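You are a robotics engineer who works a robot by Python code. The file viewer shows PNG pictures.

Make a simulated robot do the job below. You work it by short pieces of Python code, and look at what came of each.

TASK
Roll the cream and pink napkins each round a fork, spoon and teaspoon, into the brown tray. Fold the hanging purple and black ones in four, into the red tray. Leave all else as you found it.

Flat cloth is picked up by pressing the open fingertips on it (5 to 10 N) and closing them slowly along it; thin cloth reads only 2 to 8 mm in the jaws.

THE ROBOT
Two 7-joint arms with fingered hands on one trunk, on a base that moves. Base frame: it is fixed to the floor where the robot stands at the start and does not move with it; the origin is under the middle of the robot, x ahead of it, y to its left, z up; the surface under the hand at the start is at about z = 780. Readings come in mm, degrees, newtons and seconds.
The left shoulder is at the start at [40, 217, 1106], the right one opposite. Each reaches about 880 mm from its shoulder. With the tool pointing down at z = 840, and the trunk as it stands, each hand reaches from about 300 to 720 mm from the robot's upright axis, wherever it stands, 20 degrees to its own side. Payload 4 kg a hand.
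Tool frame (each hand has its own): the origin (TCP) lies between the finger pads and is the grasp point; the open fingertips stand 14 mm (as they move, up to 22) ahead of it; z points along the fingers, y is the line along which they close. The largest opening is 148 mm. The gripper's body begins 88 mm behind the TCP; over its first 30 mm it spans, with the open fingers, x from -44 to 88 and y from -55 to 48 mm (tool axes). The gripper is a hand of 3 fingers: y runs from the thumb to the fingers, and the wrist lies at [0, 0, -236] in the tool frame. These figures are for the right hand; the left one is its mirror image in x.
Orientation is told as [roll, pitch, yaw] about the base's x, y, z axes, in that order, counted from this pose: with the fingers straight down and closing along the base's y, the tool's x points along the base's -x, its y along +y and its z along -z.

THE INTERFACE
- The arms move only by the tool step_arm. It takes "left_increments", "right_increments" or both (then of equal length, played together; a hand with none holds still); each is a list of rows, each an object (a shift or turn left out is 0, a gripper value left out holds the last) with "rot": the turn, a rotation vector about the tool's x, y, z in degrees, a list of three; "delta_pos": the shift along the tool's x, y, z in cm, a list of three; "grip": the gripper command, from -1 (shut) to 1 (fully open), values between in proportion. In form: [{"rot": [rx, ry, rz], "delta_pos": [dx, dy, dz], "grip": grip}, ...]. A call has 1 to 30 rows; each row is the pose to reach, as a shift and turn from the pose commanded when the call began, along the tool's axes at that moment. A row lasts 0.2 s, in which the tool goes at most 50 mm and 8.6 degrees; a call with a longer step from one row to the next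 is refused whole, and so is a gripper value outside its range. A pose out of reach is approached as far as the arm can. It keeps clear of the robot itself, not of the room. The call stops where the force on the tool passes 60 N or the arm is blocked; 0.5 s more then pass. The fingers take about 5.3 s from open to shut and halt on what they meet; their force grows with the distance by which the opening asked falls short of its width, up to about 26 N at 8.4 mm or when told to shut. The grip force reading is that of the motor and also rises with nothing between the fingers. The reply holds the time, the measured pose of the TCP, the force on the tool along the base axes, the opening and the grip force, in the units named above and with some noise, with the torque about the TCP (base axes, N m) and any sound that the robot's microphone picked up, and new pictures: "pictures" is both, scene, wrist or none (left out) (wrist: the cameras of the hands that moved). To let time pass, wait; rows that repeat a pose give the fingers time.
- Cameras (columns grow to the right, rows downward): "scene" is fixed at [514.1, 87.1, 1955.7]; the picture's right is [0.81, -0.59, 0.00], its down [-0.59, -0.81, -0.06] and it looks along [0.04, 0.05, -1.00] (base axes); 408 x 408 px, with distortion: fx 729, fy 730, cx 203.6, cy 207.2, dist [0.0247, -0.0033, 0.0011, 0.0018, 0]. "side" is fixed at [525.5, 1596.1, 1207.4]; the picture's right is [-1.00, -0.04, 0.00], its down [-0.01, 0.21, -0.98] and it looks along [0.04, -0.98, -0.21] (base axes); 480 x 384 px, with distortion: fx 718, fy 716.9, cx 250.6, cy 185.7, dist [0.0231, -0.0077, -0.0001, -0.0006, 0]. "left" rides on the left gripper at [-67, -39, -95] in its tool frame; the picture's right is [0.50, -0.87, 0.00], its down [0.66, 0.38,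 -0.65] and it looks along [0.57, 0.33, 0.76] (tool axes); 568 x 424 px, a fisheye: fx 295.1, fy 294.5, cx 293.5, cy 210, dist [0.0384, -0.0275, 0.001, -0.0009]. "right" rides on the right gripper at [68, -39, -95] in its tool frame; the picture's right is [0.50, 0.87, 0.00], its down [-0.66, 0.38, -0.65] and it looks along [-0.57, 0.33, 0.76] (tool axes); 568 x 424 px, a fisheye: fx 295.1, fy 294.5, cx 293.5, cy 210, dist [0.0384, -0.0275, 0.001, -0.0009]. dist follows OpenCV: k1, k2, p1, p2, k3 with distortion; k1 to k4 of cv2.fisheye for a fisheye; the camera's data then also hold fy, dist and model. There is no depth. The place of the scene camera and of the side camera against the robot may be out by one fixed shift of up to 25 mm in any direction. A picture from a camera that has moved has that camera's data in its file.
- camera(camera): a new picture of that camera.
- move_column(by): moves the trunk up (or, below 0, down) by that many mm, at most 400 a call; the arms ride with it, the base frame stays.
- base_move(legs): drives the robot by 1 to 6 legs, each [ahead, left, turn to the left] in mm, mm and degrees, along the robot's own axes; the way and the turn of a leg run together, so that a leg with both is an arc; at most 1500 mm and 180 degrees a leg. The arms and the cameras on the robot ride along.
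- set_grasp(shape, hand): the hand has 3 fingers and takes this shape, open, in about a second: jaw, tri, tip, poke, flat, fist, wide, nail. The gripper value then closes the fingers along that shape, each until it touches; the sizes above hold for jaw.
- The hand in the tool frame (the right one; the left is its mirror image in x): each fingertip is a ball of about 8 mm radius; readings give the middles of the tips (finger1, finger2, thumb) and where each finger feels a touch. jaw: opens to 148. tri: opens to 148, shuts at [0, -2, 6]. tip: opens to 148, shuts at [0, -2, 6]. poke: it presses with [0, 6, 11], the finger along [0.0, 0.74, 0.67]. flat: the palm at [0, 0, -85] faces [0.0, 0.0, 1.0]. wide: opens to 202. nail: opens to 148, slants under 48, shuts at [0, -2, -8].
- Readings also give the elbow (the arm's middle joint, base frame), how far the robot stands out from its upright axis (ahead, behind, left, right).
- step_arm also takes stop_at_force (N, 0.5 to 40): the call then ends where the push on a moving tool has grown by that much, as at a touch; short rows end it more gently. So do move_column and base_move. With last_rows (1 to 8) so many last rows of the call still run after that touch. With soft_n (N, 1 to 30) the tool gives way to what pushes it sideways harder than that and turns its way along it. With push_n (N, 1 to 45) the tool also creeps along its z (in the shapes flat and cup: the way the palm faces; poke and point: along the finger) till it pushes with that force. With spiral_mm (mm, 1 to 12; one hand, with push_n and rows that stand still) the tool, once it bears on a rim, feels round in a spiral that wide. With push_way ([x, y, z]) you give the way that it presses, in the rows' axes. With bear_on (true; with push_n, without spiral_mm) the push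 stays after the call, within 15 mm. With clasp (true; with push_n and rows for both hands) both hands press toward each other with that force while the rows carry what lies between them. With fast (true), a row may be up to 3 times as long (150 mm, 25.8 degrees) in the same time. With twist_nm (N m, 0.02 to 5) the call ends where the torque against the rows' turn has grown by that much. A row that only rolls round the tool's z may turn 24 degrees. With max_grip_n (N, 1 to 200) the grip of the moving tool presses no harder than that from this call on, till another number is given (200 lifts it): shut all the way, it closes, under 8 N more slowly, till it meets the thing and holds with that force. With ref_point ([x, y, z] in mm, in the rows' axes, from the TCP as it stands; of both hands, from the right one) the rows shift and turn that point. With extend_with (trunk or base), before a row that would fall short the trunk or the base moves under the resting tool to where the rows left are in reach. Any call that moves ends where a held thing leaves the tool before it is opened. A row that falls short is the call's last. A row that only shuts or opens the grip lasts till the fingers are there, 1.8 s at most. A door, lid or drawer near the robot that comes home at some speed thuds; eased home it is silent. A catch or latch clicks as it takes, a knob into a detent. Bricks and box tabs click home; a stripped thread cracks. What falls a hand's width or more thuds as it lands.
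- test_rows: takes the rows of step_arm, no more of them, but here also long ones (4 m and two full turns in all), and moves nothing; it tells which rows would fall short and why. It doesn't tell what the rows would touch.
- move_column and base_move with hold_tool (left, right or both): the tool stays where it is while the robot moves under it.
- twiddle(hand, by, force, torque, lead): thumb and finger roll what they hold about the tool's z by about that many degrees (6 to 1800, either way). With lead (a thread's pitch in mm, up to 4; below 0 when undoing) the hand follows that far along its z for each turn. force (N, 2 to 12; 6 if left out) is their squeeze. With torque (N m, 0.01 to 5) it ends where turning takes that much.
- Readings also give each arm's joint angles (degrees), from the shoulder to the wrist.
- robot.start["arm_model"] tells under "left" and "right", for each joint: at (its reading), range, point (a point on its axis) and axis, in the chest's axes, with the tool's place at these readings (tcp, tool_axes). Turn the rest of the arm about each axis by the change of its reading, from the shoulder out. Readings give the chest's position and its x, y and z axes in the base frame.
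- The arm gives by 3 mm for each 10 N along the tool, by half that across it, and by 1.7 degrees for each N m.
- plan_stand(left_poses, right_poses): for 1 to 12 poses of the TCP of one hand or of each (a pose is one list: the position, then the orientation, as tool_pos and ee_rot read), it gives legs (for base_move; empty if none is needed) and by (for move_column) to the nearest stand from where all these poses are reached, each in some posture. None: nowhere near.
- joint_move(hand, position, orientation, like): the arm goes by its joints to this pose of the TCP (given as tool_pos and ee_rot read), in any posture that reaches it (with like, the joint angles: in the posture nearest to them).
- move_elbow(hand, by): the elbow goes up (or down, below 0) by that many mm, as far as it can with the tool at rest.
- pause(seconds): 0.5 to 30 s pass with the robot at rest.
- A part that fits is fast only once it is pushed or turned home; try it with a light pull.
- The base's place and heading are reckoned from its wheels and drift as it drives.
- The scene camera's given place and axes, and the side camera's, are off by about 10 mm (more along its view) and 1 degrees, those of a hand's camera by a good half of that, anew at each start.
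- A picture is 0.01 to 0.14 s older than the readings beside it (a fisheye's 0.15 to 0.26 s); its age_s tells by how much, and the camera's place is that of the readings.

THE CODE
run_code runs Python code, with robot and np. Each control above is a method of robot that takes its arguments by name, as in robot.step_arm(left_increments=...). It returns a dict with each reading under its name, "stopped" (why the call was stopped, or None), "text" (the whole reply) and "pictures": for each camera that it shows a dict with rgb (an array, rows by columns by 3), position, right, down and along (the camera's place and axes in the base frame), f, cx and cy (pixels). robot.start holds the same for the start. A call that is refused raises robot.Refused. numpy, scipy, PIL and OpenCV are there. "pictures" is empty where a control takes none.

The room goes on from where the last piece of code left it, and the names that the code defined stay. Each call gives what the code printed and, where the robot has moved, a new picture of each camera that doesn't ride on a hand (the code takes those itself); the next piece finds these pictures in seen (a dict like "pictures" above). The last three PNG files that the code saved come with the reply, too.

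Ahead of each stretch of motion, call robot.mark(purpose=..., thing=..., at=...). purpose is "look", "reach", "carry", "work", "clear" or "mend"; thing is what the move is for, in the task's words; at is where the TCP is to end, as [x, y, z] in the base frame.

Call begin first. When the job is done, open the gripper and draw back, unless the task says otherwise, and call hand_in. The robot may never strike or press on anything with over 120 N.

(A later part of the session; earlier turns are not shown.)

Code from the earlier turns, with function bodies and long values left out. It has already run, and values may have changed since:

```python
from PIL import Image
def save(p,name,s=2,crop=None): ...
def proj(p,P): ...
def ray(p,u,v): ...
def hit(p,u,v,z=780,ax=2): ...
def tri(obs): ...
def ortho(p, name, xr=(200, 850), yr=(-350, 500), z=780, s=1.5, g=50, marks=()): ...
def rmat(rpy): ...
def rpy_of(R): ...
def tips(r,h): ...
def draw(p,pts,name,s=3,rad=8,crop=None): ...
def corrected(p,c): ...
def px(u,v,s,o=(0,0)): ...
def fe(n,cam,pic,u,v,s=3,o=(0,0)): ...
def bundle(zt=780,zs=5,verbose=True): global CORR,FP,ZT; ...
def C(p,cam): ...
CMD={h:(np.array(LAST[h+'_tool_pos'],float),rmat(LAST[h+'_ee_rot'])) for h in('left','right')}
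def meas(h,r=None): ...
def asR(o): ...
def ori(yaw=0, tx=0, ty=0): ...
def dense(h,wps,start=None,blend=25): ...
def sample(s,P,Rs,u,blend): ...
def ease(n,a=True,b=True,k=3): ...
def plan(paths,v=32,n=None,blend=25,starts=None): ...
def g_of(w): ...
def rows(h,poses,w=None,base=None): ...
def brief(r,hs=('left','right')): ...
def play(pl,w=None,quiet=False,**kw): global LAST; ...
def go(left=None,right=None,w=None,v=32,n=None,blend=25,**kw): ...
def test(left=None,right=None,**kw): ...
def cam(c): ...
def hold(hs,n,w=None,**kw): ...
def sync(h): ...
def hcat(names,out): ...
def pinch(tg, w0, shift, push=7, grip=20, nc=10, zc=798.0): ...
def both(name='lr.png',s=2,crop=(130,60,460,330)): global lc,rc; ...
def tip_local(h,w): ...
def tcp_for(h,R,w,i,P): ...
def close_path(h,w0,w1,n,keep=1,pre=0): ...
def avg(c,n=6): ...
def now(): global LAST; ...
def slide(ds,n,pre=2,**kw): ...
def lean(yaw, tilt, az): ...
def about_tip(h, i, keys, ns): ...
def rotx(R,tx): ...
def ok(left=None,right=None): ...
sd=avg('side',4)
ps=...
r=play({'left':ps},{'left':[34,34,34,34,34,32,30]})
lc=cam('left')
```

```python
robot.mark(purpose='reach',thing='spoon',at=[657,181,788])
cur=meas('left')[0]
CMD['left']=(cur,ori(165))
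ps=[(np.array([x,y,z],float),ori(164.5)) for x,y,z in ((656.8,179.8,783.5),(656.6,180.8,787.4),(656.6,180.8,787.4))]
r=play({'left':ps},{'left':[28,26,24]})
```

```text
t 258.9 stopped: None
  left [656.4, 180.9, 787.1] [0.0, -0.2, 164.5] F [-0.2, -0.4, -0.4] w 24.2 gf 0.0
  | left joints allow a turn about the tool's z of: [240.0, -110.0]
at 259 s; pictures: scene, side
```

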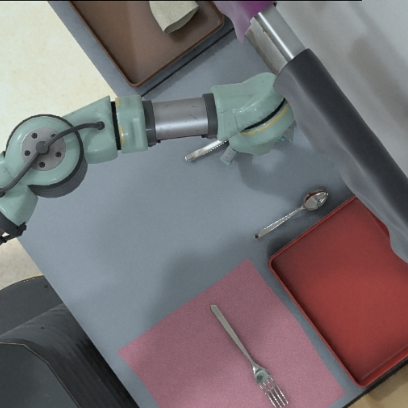

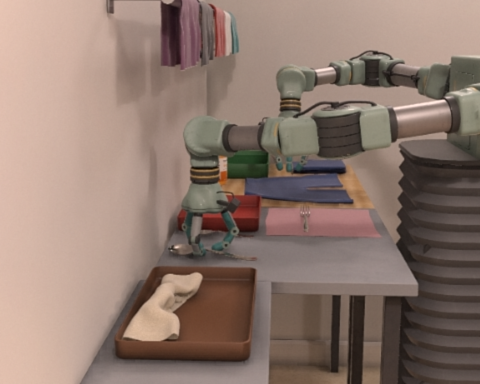

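```python
r=hold(['left'],3,w={'left':[12,0,0]},max_grip_n=6)
print(r['left_fingertips'],tips(r,'left').round(1))
lc=cam('left');save(lc,'c.png',2)
```

```text
t 260.8 stopped: None
  left [656.4, 180.7, 787.1] [0.0, -0.2, 164.5] F [-0.1, -0.4, -0.3] w 10.7 gf 4.9
  | left_touch: [[-8.7, -0.5, -7.2], [8.4, -1.5, -8.9], [1.1, -6.9, -7.7]]
  | left joints allow a turn about the tool's z of: [240.0, -110.0]
[[-8.9, 6.0, -10.4], [8.0, 6.2, -10.3], [0.4, -13.7, -7.8]] [[646.3 177.3 797.5]
 [662.5 172.6 797.4]
 [660.5 193.8 794.9]]
at 261 s; pictures: scene, side, c.png
```

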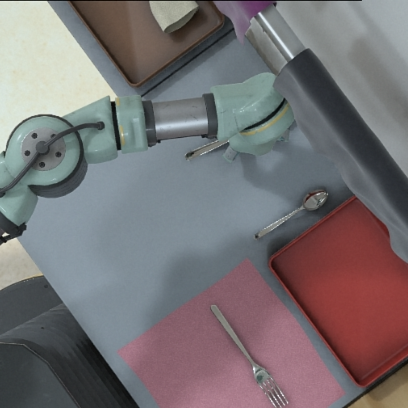

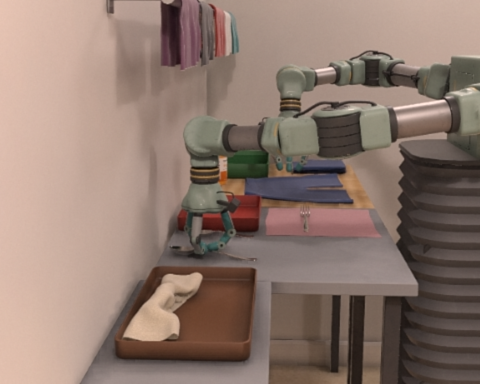

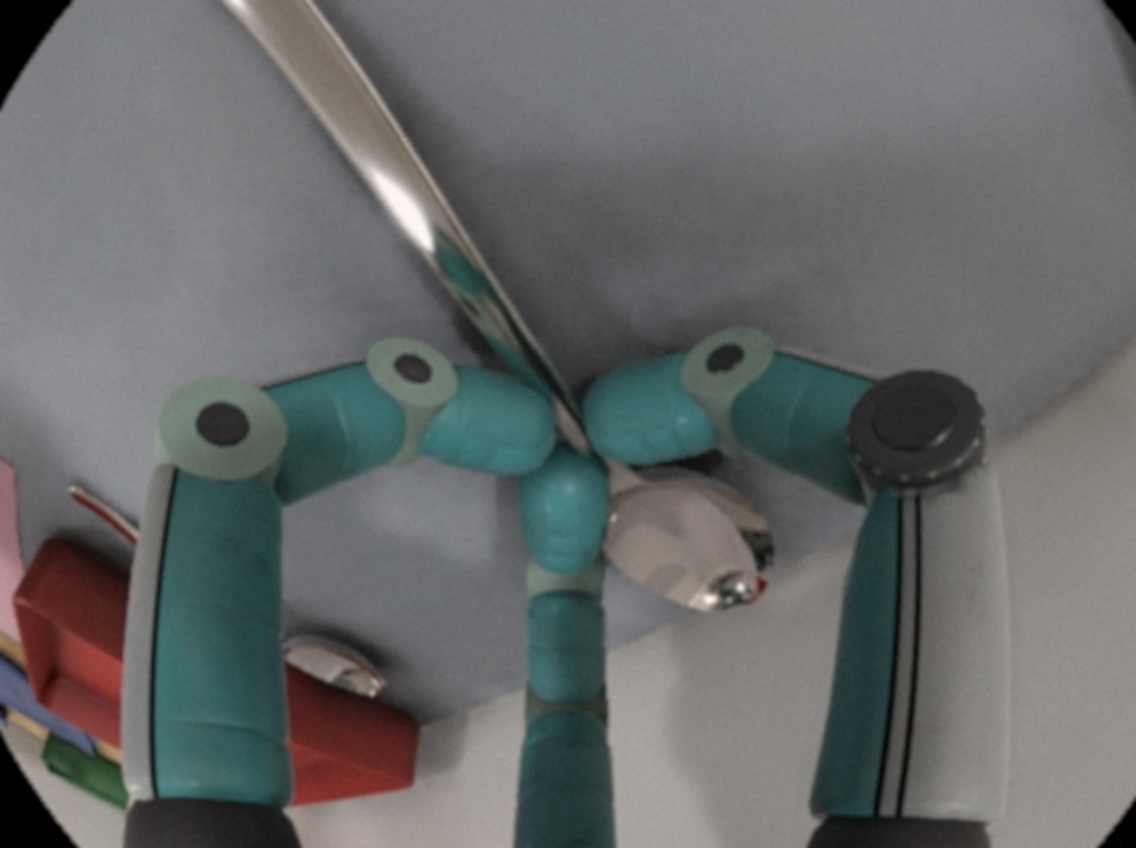

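```python
robot.mark(purpose='carry',thing='spoon',at=[654,181,806])
r=go(left=[([654,181,806],ori(164.5))],w={'left':0},n=4,max_grip_n=5)
print(r['left_fingertips'])
lc=cam('left');save(lc,'c.png',2)
ortho(lc,'a.png',(560,740),(120,240),814,4,g=10)
```

```text
t 262.1 stopped: None
  left [653.8, 180.7, 805.7] [0.0, -0.2, 164.5] F [0.0, -0.4, -0.3] w 6.8 gf 5.0
  | left_touch: [[-4.4, 1.4, -5.4], [4.8, -0.3, -3.6], [0.1, -5.9, -6.7]]
  | left joints allow a turn about the tool's z of: [240.0, -110.0]
[[-7.1, 5.1, -9.9], [7.1, 5.1, -10.1], [0.1, -10.5, -8.9]]
at 262 s; pictures: scene, side, c.png, a.png
```

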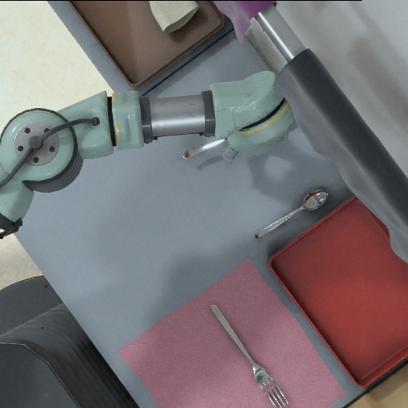

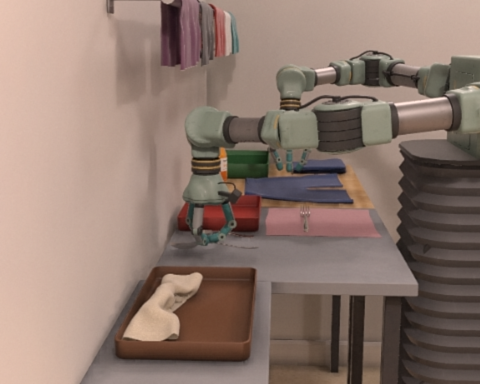

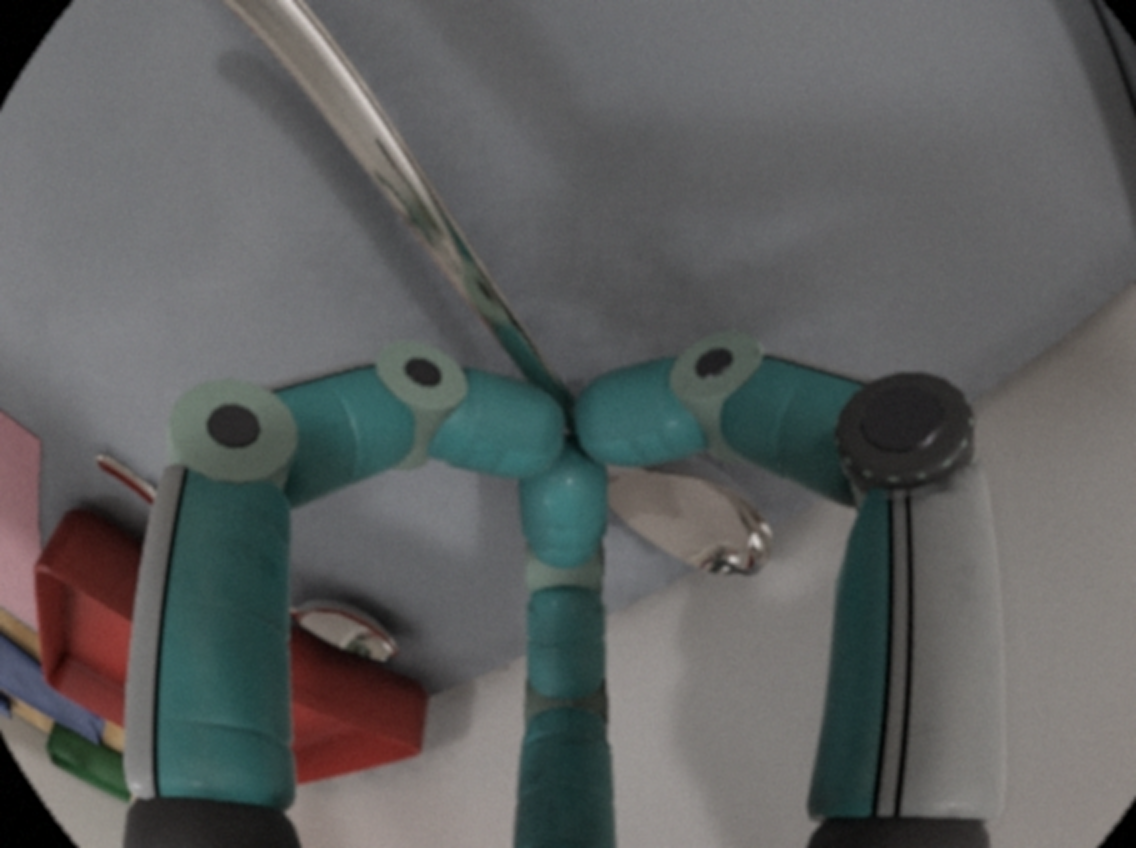

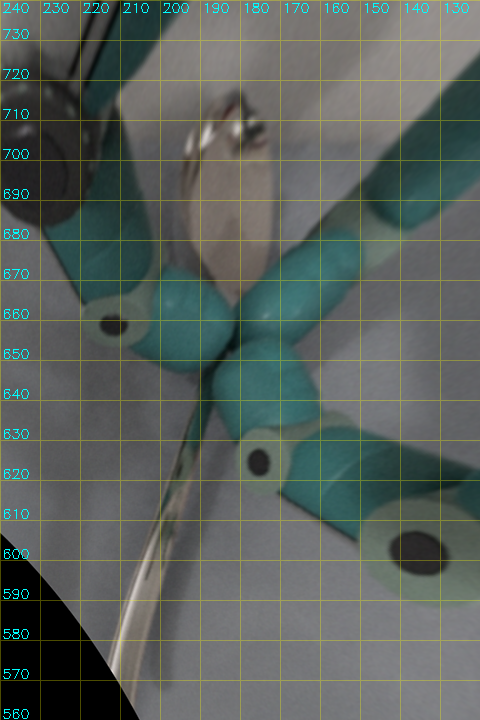

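```python
robot.mark(purpose='carry',thing='spoon',at=[436,-119,812])
path=[([540,160,806],ori(140)),([455,60,812],ori(98)),([436,-40,819],ori(89)),([436,-119,812],ori(89))]
r=go(left=path,w={'left':0},v=30,blend=40)
print(r['left_fingertips'])
lc=cam('left');save(lc,'c.png',2)
ortho(lc,'a.png',(380,500),(-240,10),812,4,g=10)
sd=avg('side',4);save(sd,'b.png',10,(260,170,350,250))
```

```text
t 266.6 stopped: None
  left [434.5, -118.8, 812.9] [-0.1, 0.0, 89.0] F [0.2, 0.0, 0.1] w 6.5 gf 4.7
  | left_touch: [[-4.5, 1.3, -4.8], [4.8, 0.3, -3.9], [0.8, -6.2, -5.7]]
  | left joints allow a turn about the tool's z of: [230.0, -140.0]
[[-7.1, 5.1, -9.9], [7.1, 5.1, -10.1], [0.1, -10.5, -8.9]]
at 267 s; pictures: scene, side, c.png, a.png, b.png
```

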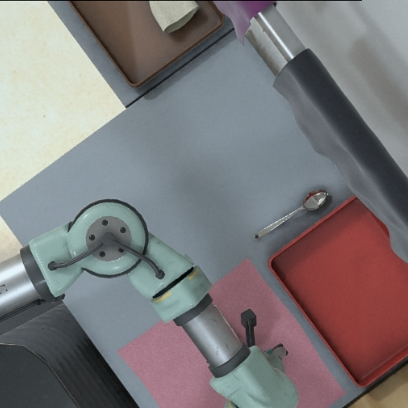

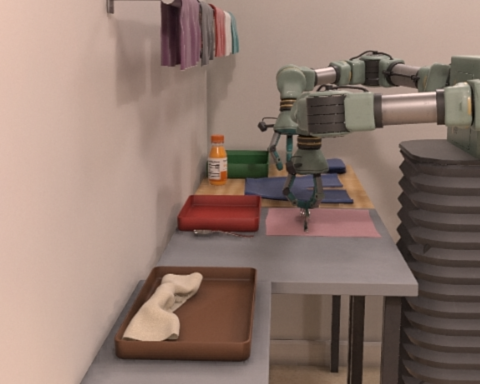

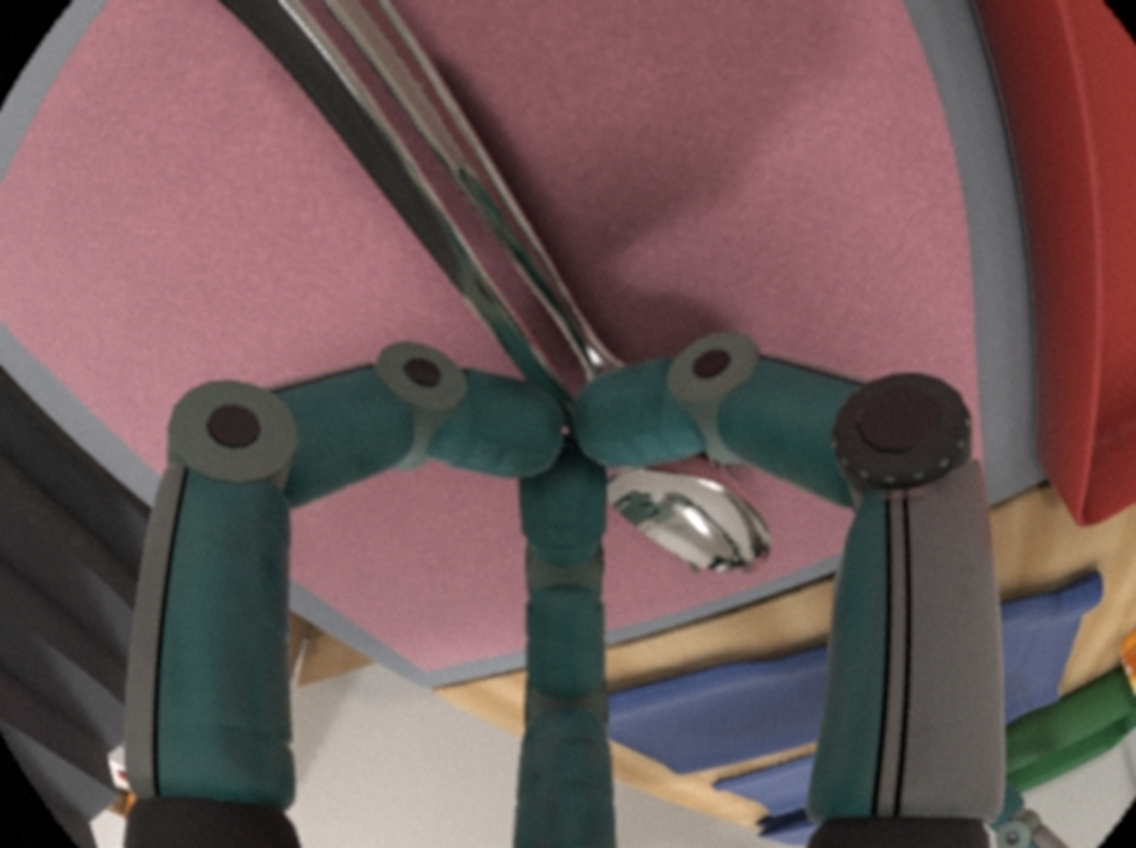

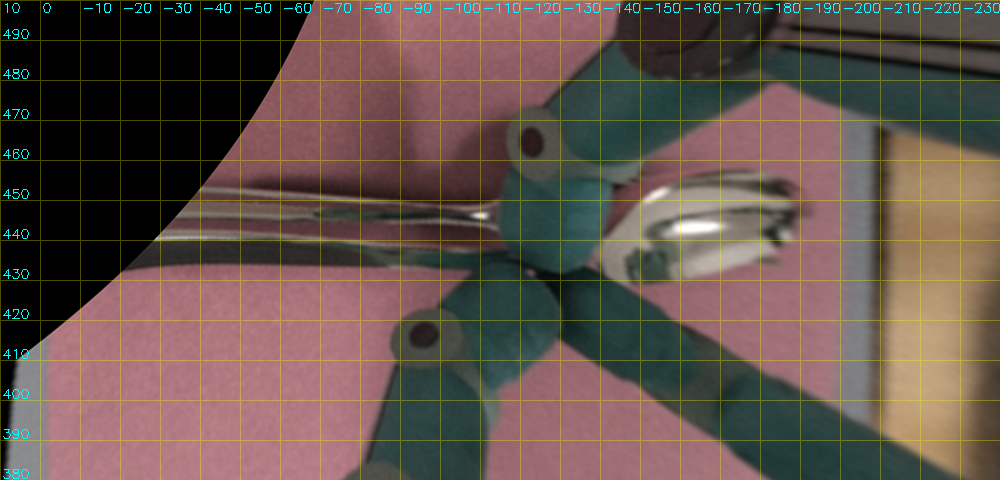

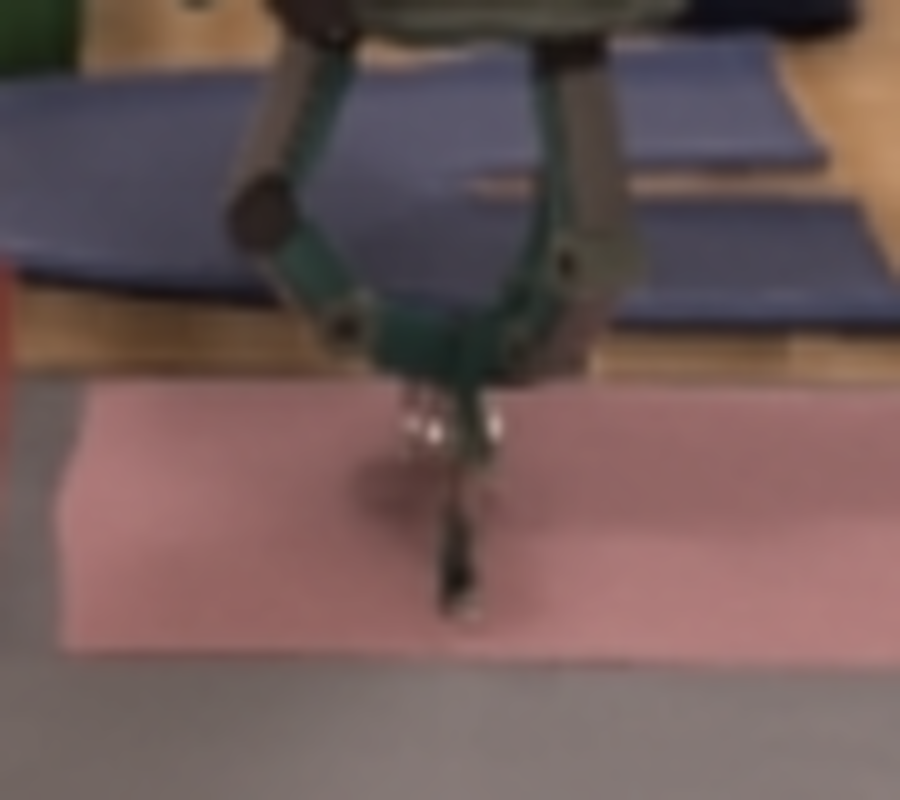

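```python
robot.mark(purpose='carry',thing='spoon',at=[438,-119,798])
r=go(left=[([438.5,-119,797],ori(89.5))],w={'left':0},n=4,quiet=True)
print(r['left_tool_pos'],r['left_ft_force'],r['stopped'])
robot.mark(purpose='clear',thing='spoon',at=[438,-119,822])
r=hold(['left'],3,w={'left':[14,22,28]},quiet=True)
r=go(left=[([438,-119,822],ori(89.5))],w={'left':28},n=3,quiet=True)
lc=cam('left');ortho(lc,'b.png',(380,500),(-240,10),797,4,g=10);save(lc,'c.png',2)
```

```text
[437.6, -118.7, 798.5] [-0.3, 0.3, 0.7] None
at 270 s; pictures: scene, side, b.png, c.png
```

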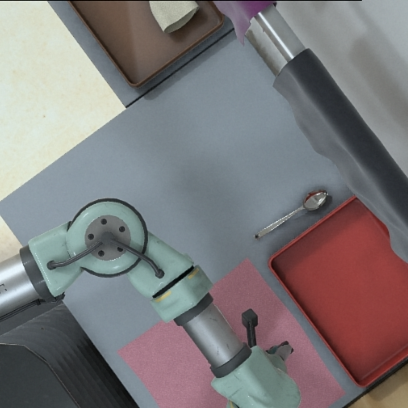

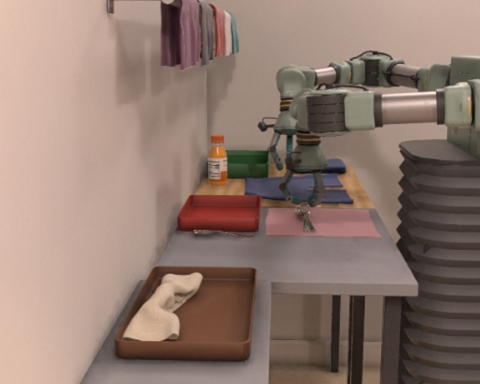

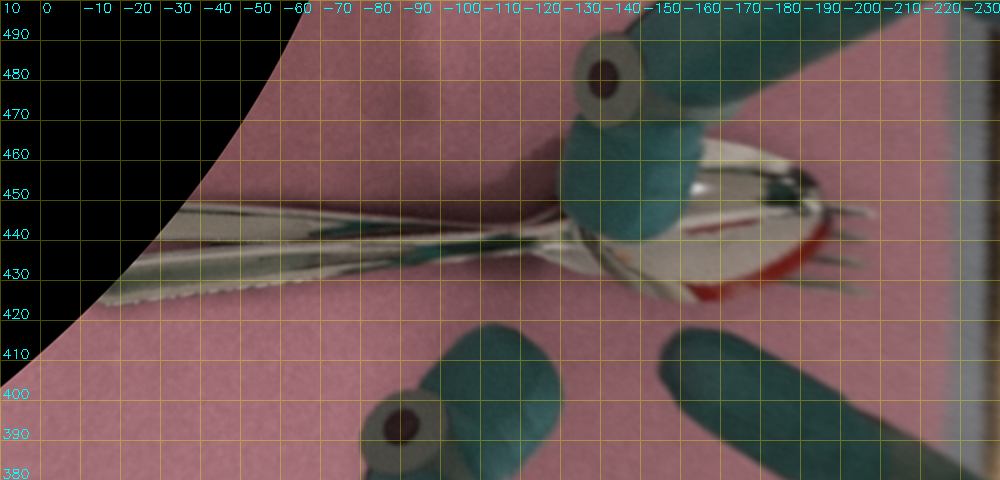

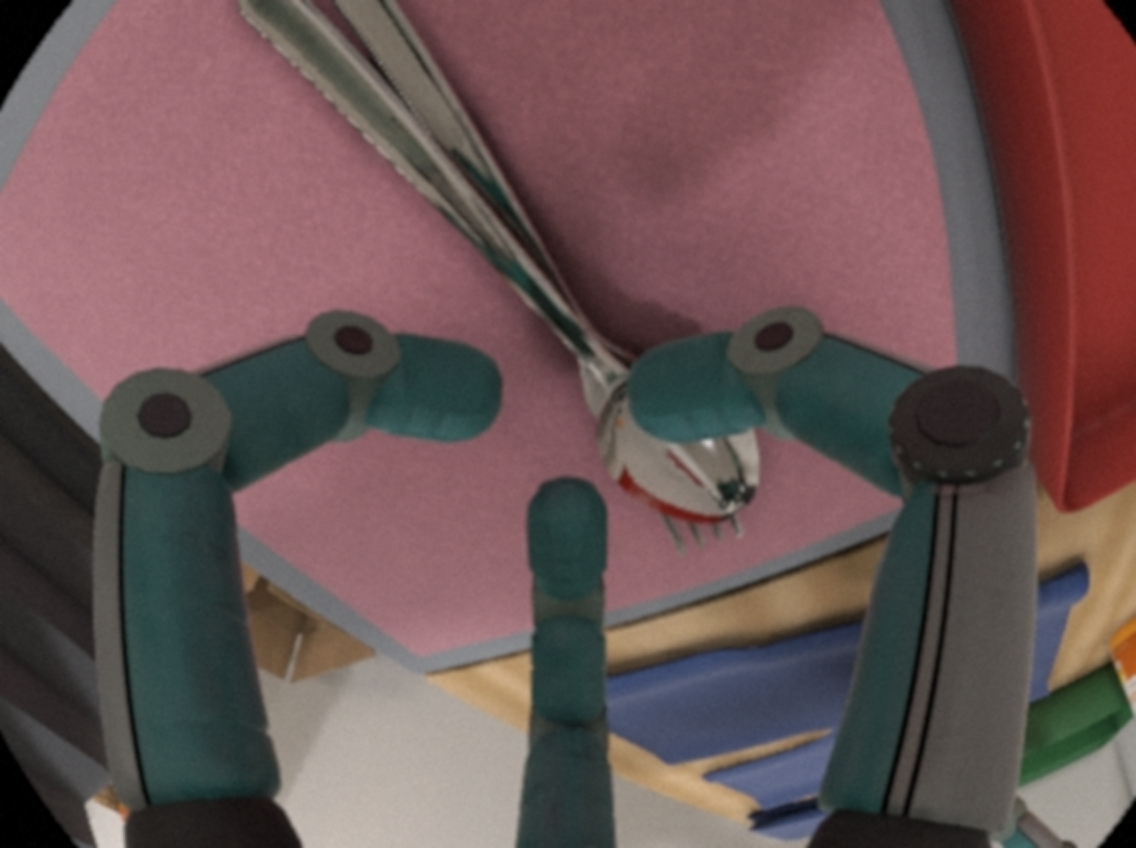

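```python
P,Rm=meas('left')
def tool_hit(u,v,x=-8.5):
    d=Rm.T@ray(lc,u,v);o=Rm.T@(lc['position']-P);return o+d*(x-o[0])/d[0]
print('w28 nail distal',tool_hit(773/2,336/2).round(1),'knuckle',tool_hit(958/2,412/2,-10).round(1))
print('w24 nail distal',tool_hit(762/2,341/2).round(1),'knuckle',tool_hit(940/2,413/2,-10).round(1))
print('w6 nail distal',tool_hit(713/2,362/2).round(1),'knuckle',tool_hit(900/2,418/2,-10).round(1))
print('w25 jaw distal',tool_hit(701/2,362/2).round(1),'knuckle',tool_hit(882/2,425/2,-10).round(1))
print('w50 jaw distal',tool_hit(767/2,337/2).round(1),'knuckle',tool_hit(950/2,414/2,-10).round(1))
print('w2 jaw distal',tool_hit(650/2,388/2).round(1),'knuckle',tool_hit(823/2,435/2,-10).round(1))
sc=avg('scene',8);ortho(sc,'a.png',(520,740),(-40,90),791,5,g=10)
ortho(sc,'b.png',(520,740),(-40,90),816,5,g=10)
```

```text
w28 nail distal [ -8.5 -42.6 -15.1] knuckle [-10.  -58.9 -44.6]
w24 nail distal [ -8.5 -40.7 -15.1] knuckle [-10.  -56.9 -43.6]
w6 nail distal [ -8.5 -32.4 -15. ] knuckle [-10.  -52.4 -41.8]
w25 jaw distal [ -8.5 -30.5 -13.7] knuckle [-10.  -50.1 -41.7]
w50 jaw distal [ -8.5 -41.6 -14.7] knuckle [-10.  -57.9 -44.3]
w2 jaw distal [ -8.5 -21.4 -14.6] knuckle [-10.  -43.1 -39.5]
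at 270 s; pictures: a.png, b.png
```

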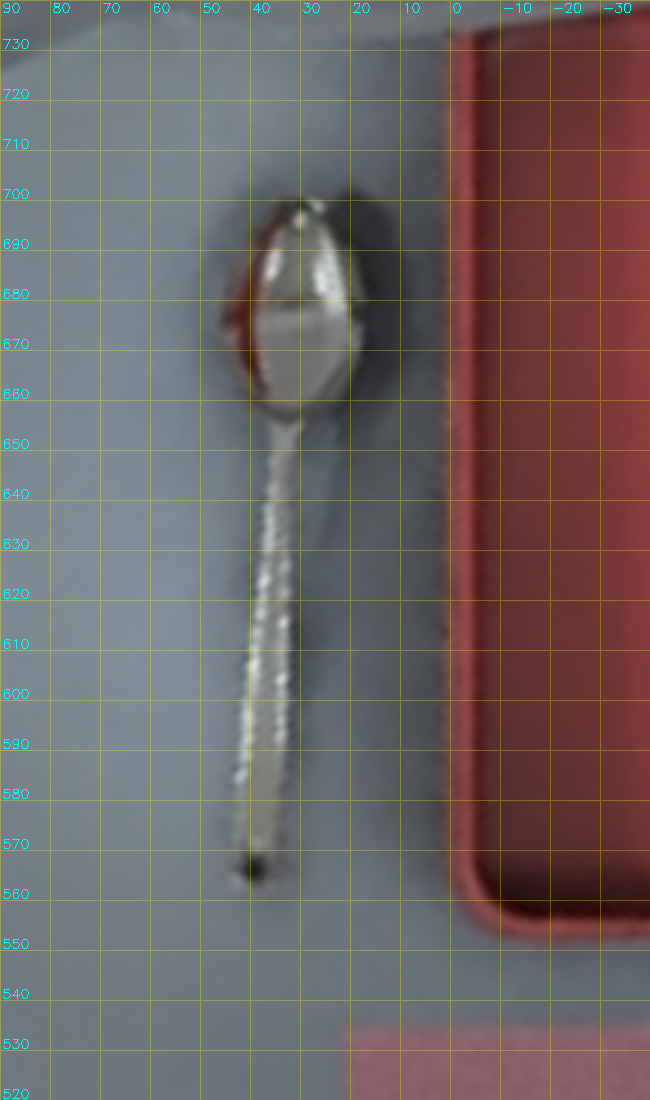

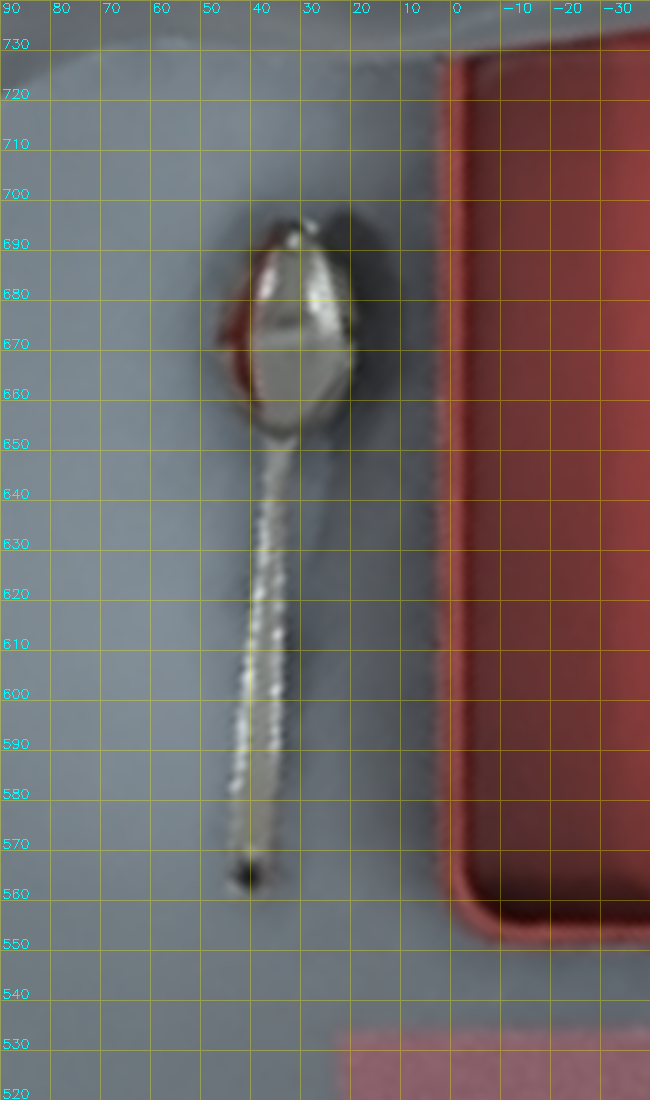

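```python
robot.mark(purpose='reach',thing='teaspoon',at=[641,30,822])
r=go(left=[([455,-70,845],ori(105))],w={'left':40},n=3,quiet=True)
r=robot.set_grasp(shape='jaw',hand='left');LAST=r
path=[([540,30,852],ori(150)),([625,62,842],ori(177))]
print(ok(left=path+[([641,30,822],ori(177)),([641,30,797],ori(177))]))
r=go(left=path,w={'left':22},v=20,blend=25)
l1=avg('left',3)
r=go(left=[([641,31,832],ori(177)),([641,30,818],ori(177))],w={'left':22},n=5)
l2=avg('left',3);save(l2,'c.png',2)
ims=[]
for z in (788,792,796):
    ims.append(np.hstack([ortho(l,None,(610,680),(15,55),z,6,g=0) for l in (l1,l2)]))
Image.fromarray(np.hstack(ims)).save('b.png')
ortho(l2,'a.png',(570,710),(-20,80),792,6,g=10,marks=tips(r,'left'))
```

```text
(True, 'every row is in reach\nleft fingertips at the last pose, as now bent (base frame): [[568.0, -6.0, 792.0], [708.0, -13.0, 792.0], [645.0, 111.0, 791.0]]')
t 277.2 stopped: None
  left [624.3, 61.6, 842.3] [0.4, 0.0, 176.8] F [-0.4, 0.2, 0.3] w 21.6 gf 0.1
  | left joints allow a turn about the tool's z of: [270.0, -90.0]
t 278.6 stopped: None
  left [641.5, 30.3, 818.6] [0.4, -0.1, 176.8] F [0.1, 0.1, 0.5] w 21.6 gf 0.0
  | left joints allow a turn about the tool's z of: [270.0, -90.0]
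at 279 s; pictures: scene, side, c.png, b.png, a.png
```

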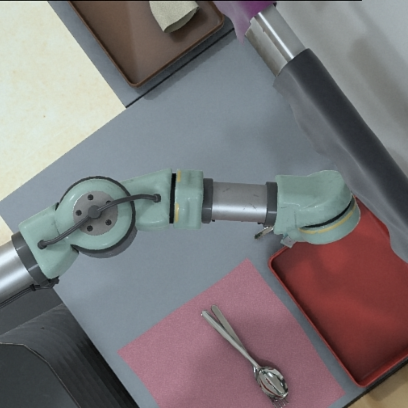

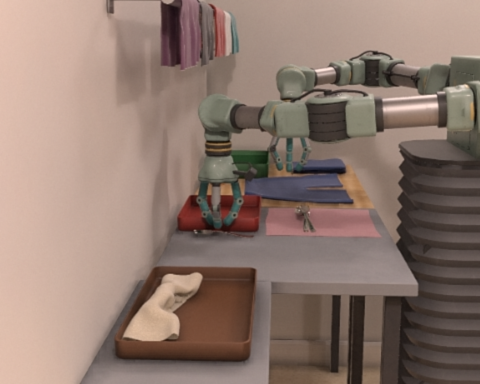

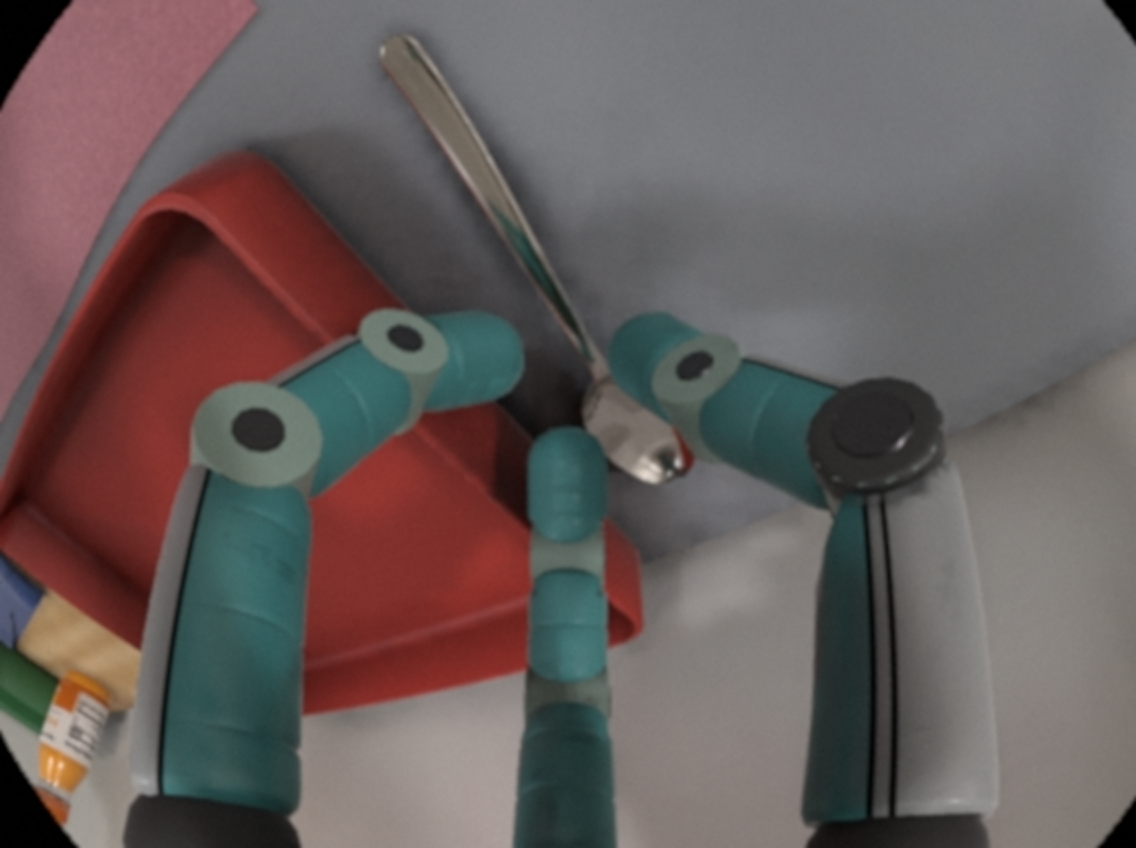

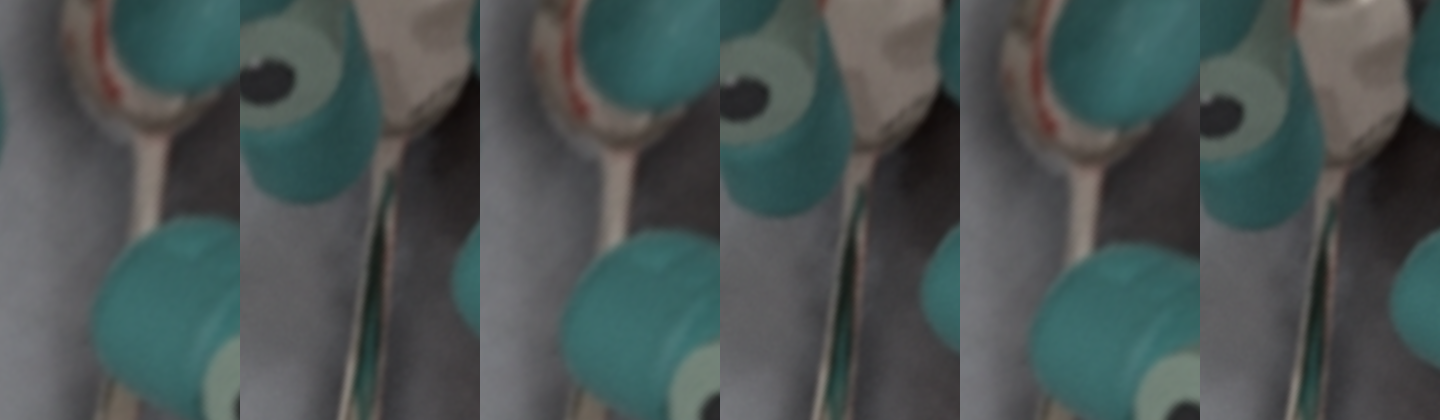

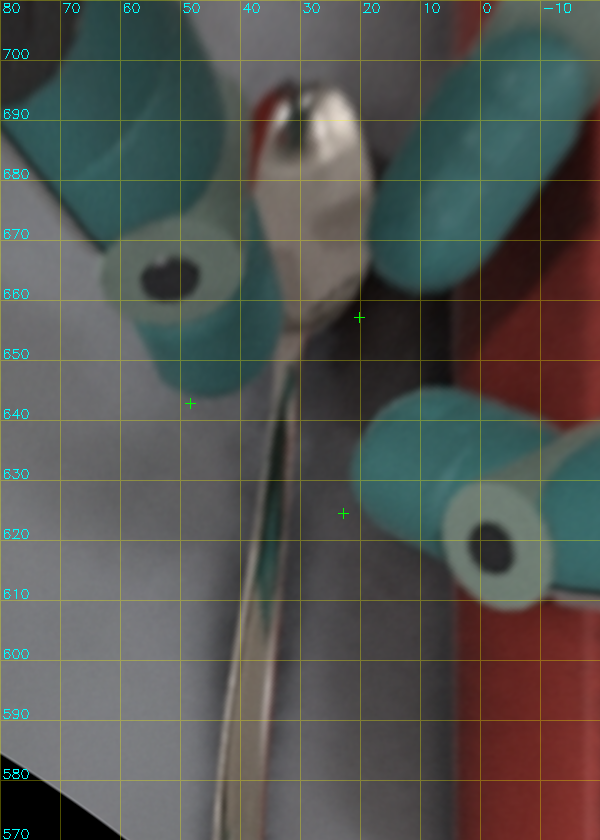

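```python
robot.mark(purpose='reach',thing='teaspoon',at=[641,29.5,796.5])
r=go(left=[([640.3,29.3,796.2],ori(176))],w={'left':21},n=4)
r=hold(['left'],3,w={'left':[12,0,0]},max_grip_n=4)
print(r['left_fingertips'],tips(r,'left').round(1))
lc=cam('left');save(lc,'c.png',2)
```

```text
t 280.6 stopped: None
  left [639.8, 29.3, 796.9] [0.3, -0.2, 175.8] F [-0.1, 0.1, 0.0] w 21.6 gf 0.1
  | left joints allow a turn about the tool's z of: [270.0, -90.0]
t 282.4 stopped: None
  left [639.8, 29.6, 796.9] [0.2, -0.2, 175.8] F [0.1, 0.0, 0.2] w 4.4 gf 3.6
  | left_touch: [-, -, [0.2, -7.5, 6.4]]
  | left joints allow a turn about the tool's z of: [270.0, -90.0]
[[-6.0, 4.1, 5.9], [6.2, 4.1, 6.1], [0.1, -13.3, 5.9]] [[633.5  25.9 791. ]
 [645.7  25.  790.8]
 [640.9  42.8 791. ]]
at 282 s; pictures: scene, side, c.png
```

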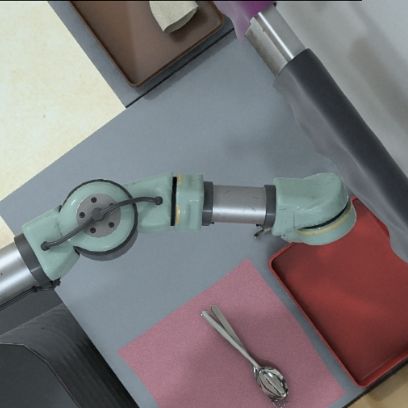

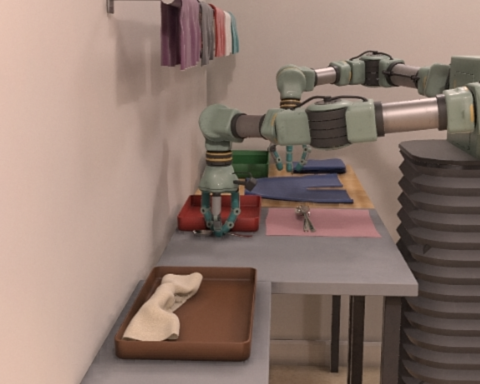

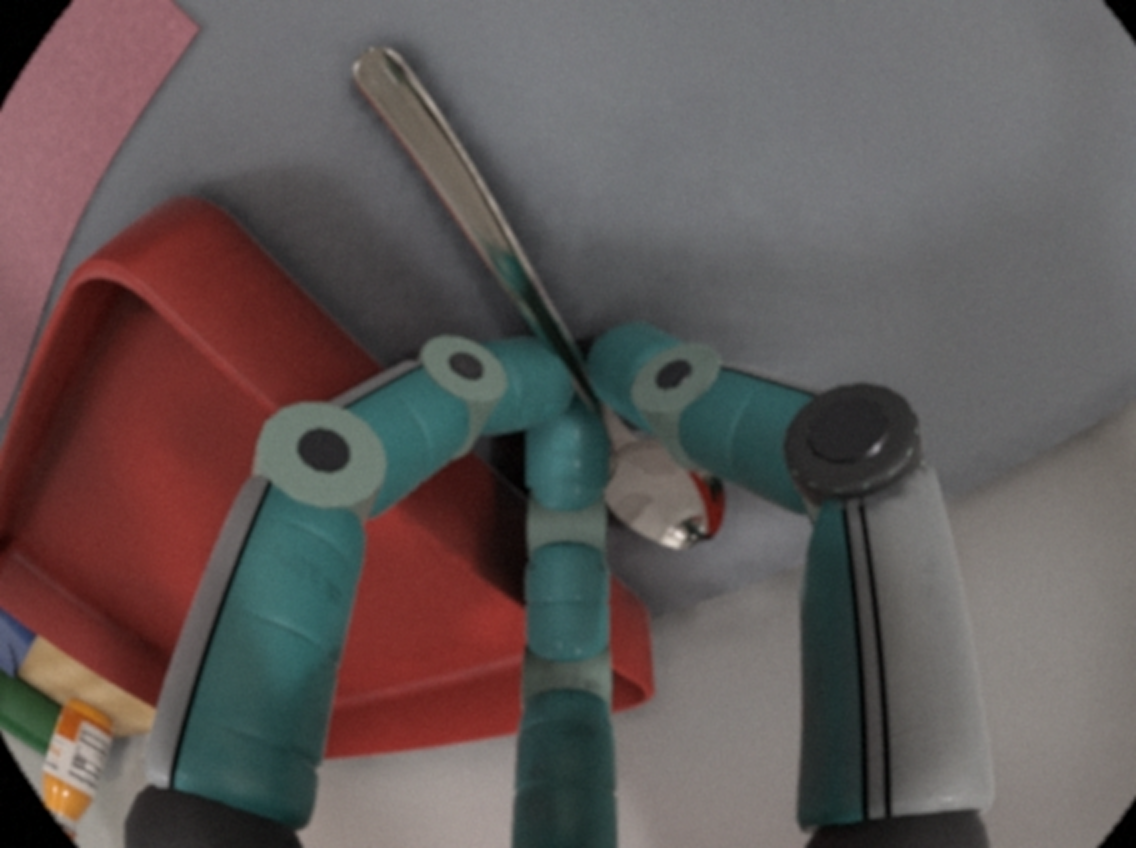

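```python
robot.mark(purpose='carry',thing='teaspoon',at=[636,33,817])
r=go(left=[([639.5,30.5,806],ori(176)),([634,34,817],ori(176))],w={'left':0},n=4,blend=8)
print(r['left_fingertips'])
lc=cam('left');save(lc,'c.png',2)
sc=avg('scene',4);ortho(sc,'b.png',(360,560),(-270,40),792,3.5,g=20)
```

```text
t 283.6 stopped: None
  left [633.2, 34.1, 817.4] [0.2, -0.2, 175.8] F [0.1, -0.3, -0.3] w 4.4 gf 4.2
  | left_touch: [-, -, [-0.2, -7.9, 6.7]]
  | left joints allow a turn about the tool's z of: [270.0, -90.0]
[[-6.0, 4.1, 5.9], [6.2, 4.1, 6.1], [0.1, -13.3, 5.9]]
at 284 s; pictures: scene, side, c.png, b.png
```

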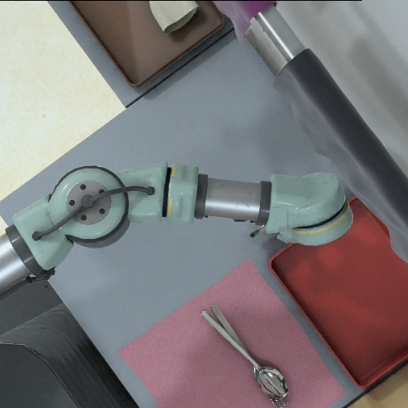

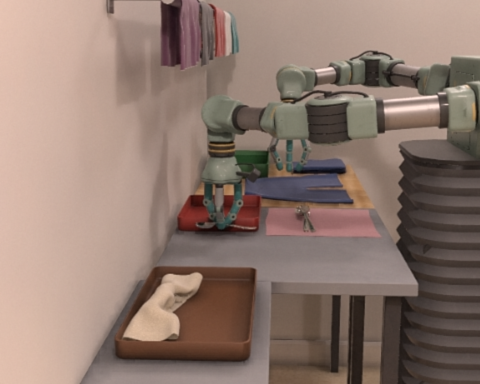

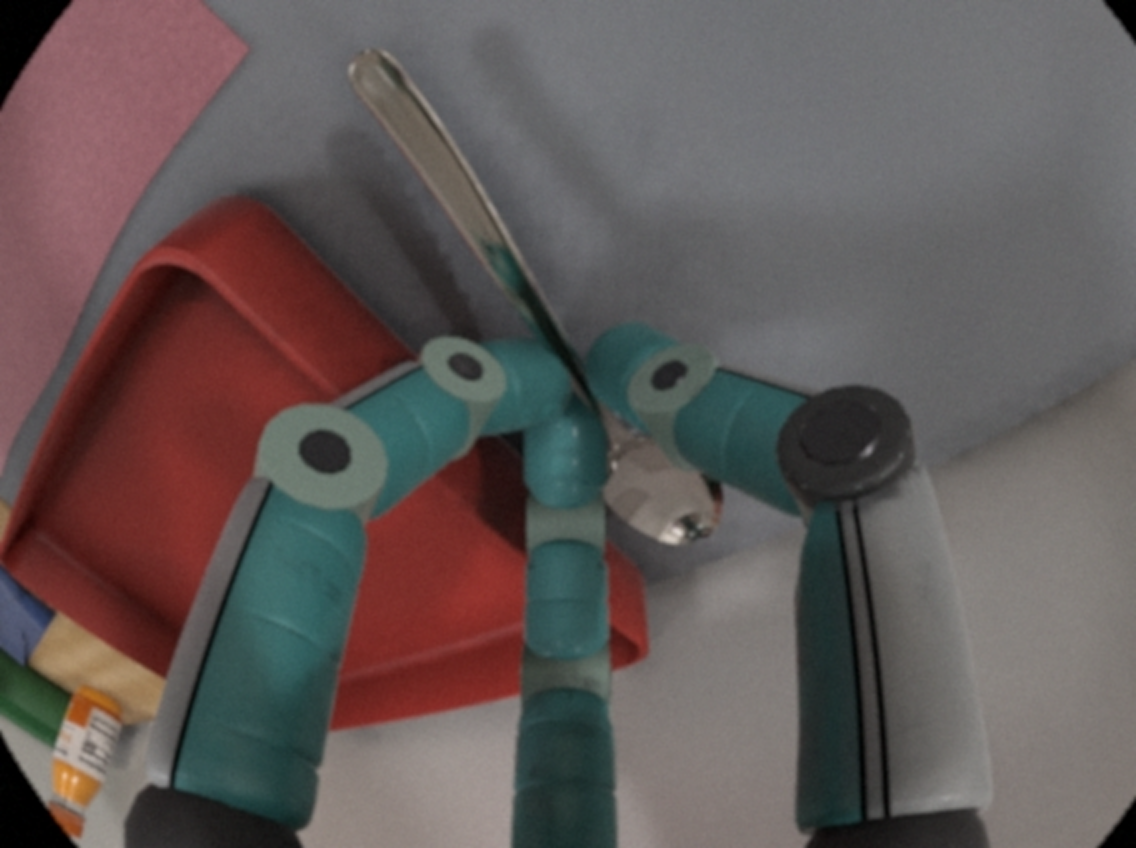

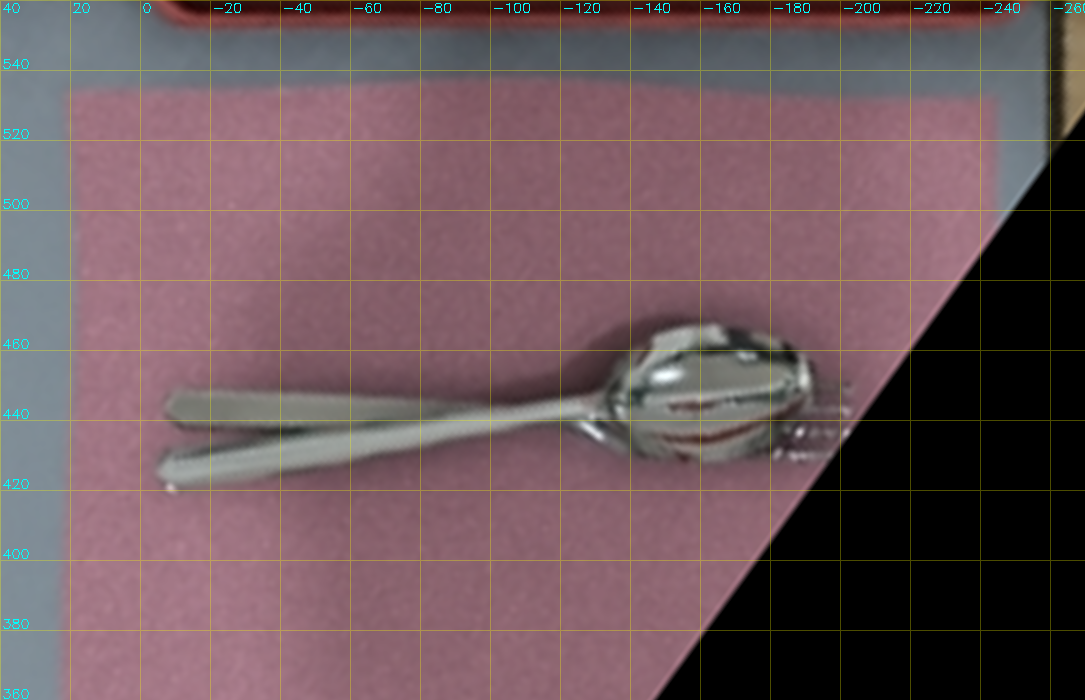

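```python
robot.mark(purpose='carry',thing='teaspoon',at=[441.5,-122,824])
path=[([530,35,826],ori(160)),([455,-50,830],ori(104)),([441.5,-122,824],ori(93.5))]
r=go(left=path,w={'left':0},v=28,blend=40)
lc=cam('left');save(lc,'c.png',2)
ortho(lc,'a.png',(400,490),(-220,0),815,4,g=10)
sd=avg('side',4);save(sd,'b.png',10,(260,170,350,250))
```

```text
t 288.0 stopped: None
  left [439.4, -121.4, 825.0] [0.1, 0.2, 93.4] F [0.7, -0.4, 0.0] w 4.4 gf 4.2
  | left_touch: [-, -, [0.0, -7.9, 5.6]]
  | left joints allow a turn about the tool's z of: [240.0, -130.0]
at 288 s; pictures: scene, side, c.png, a.png, b.png
```

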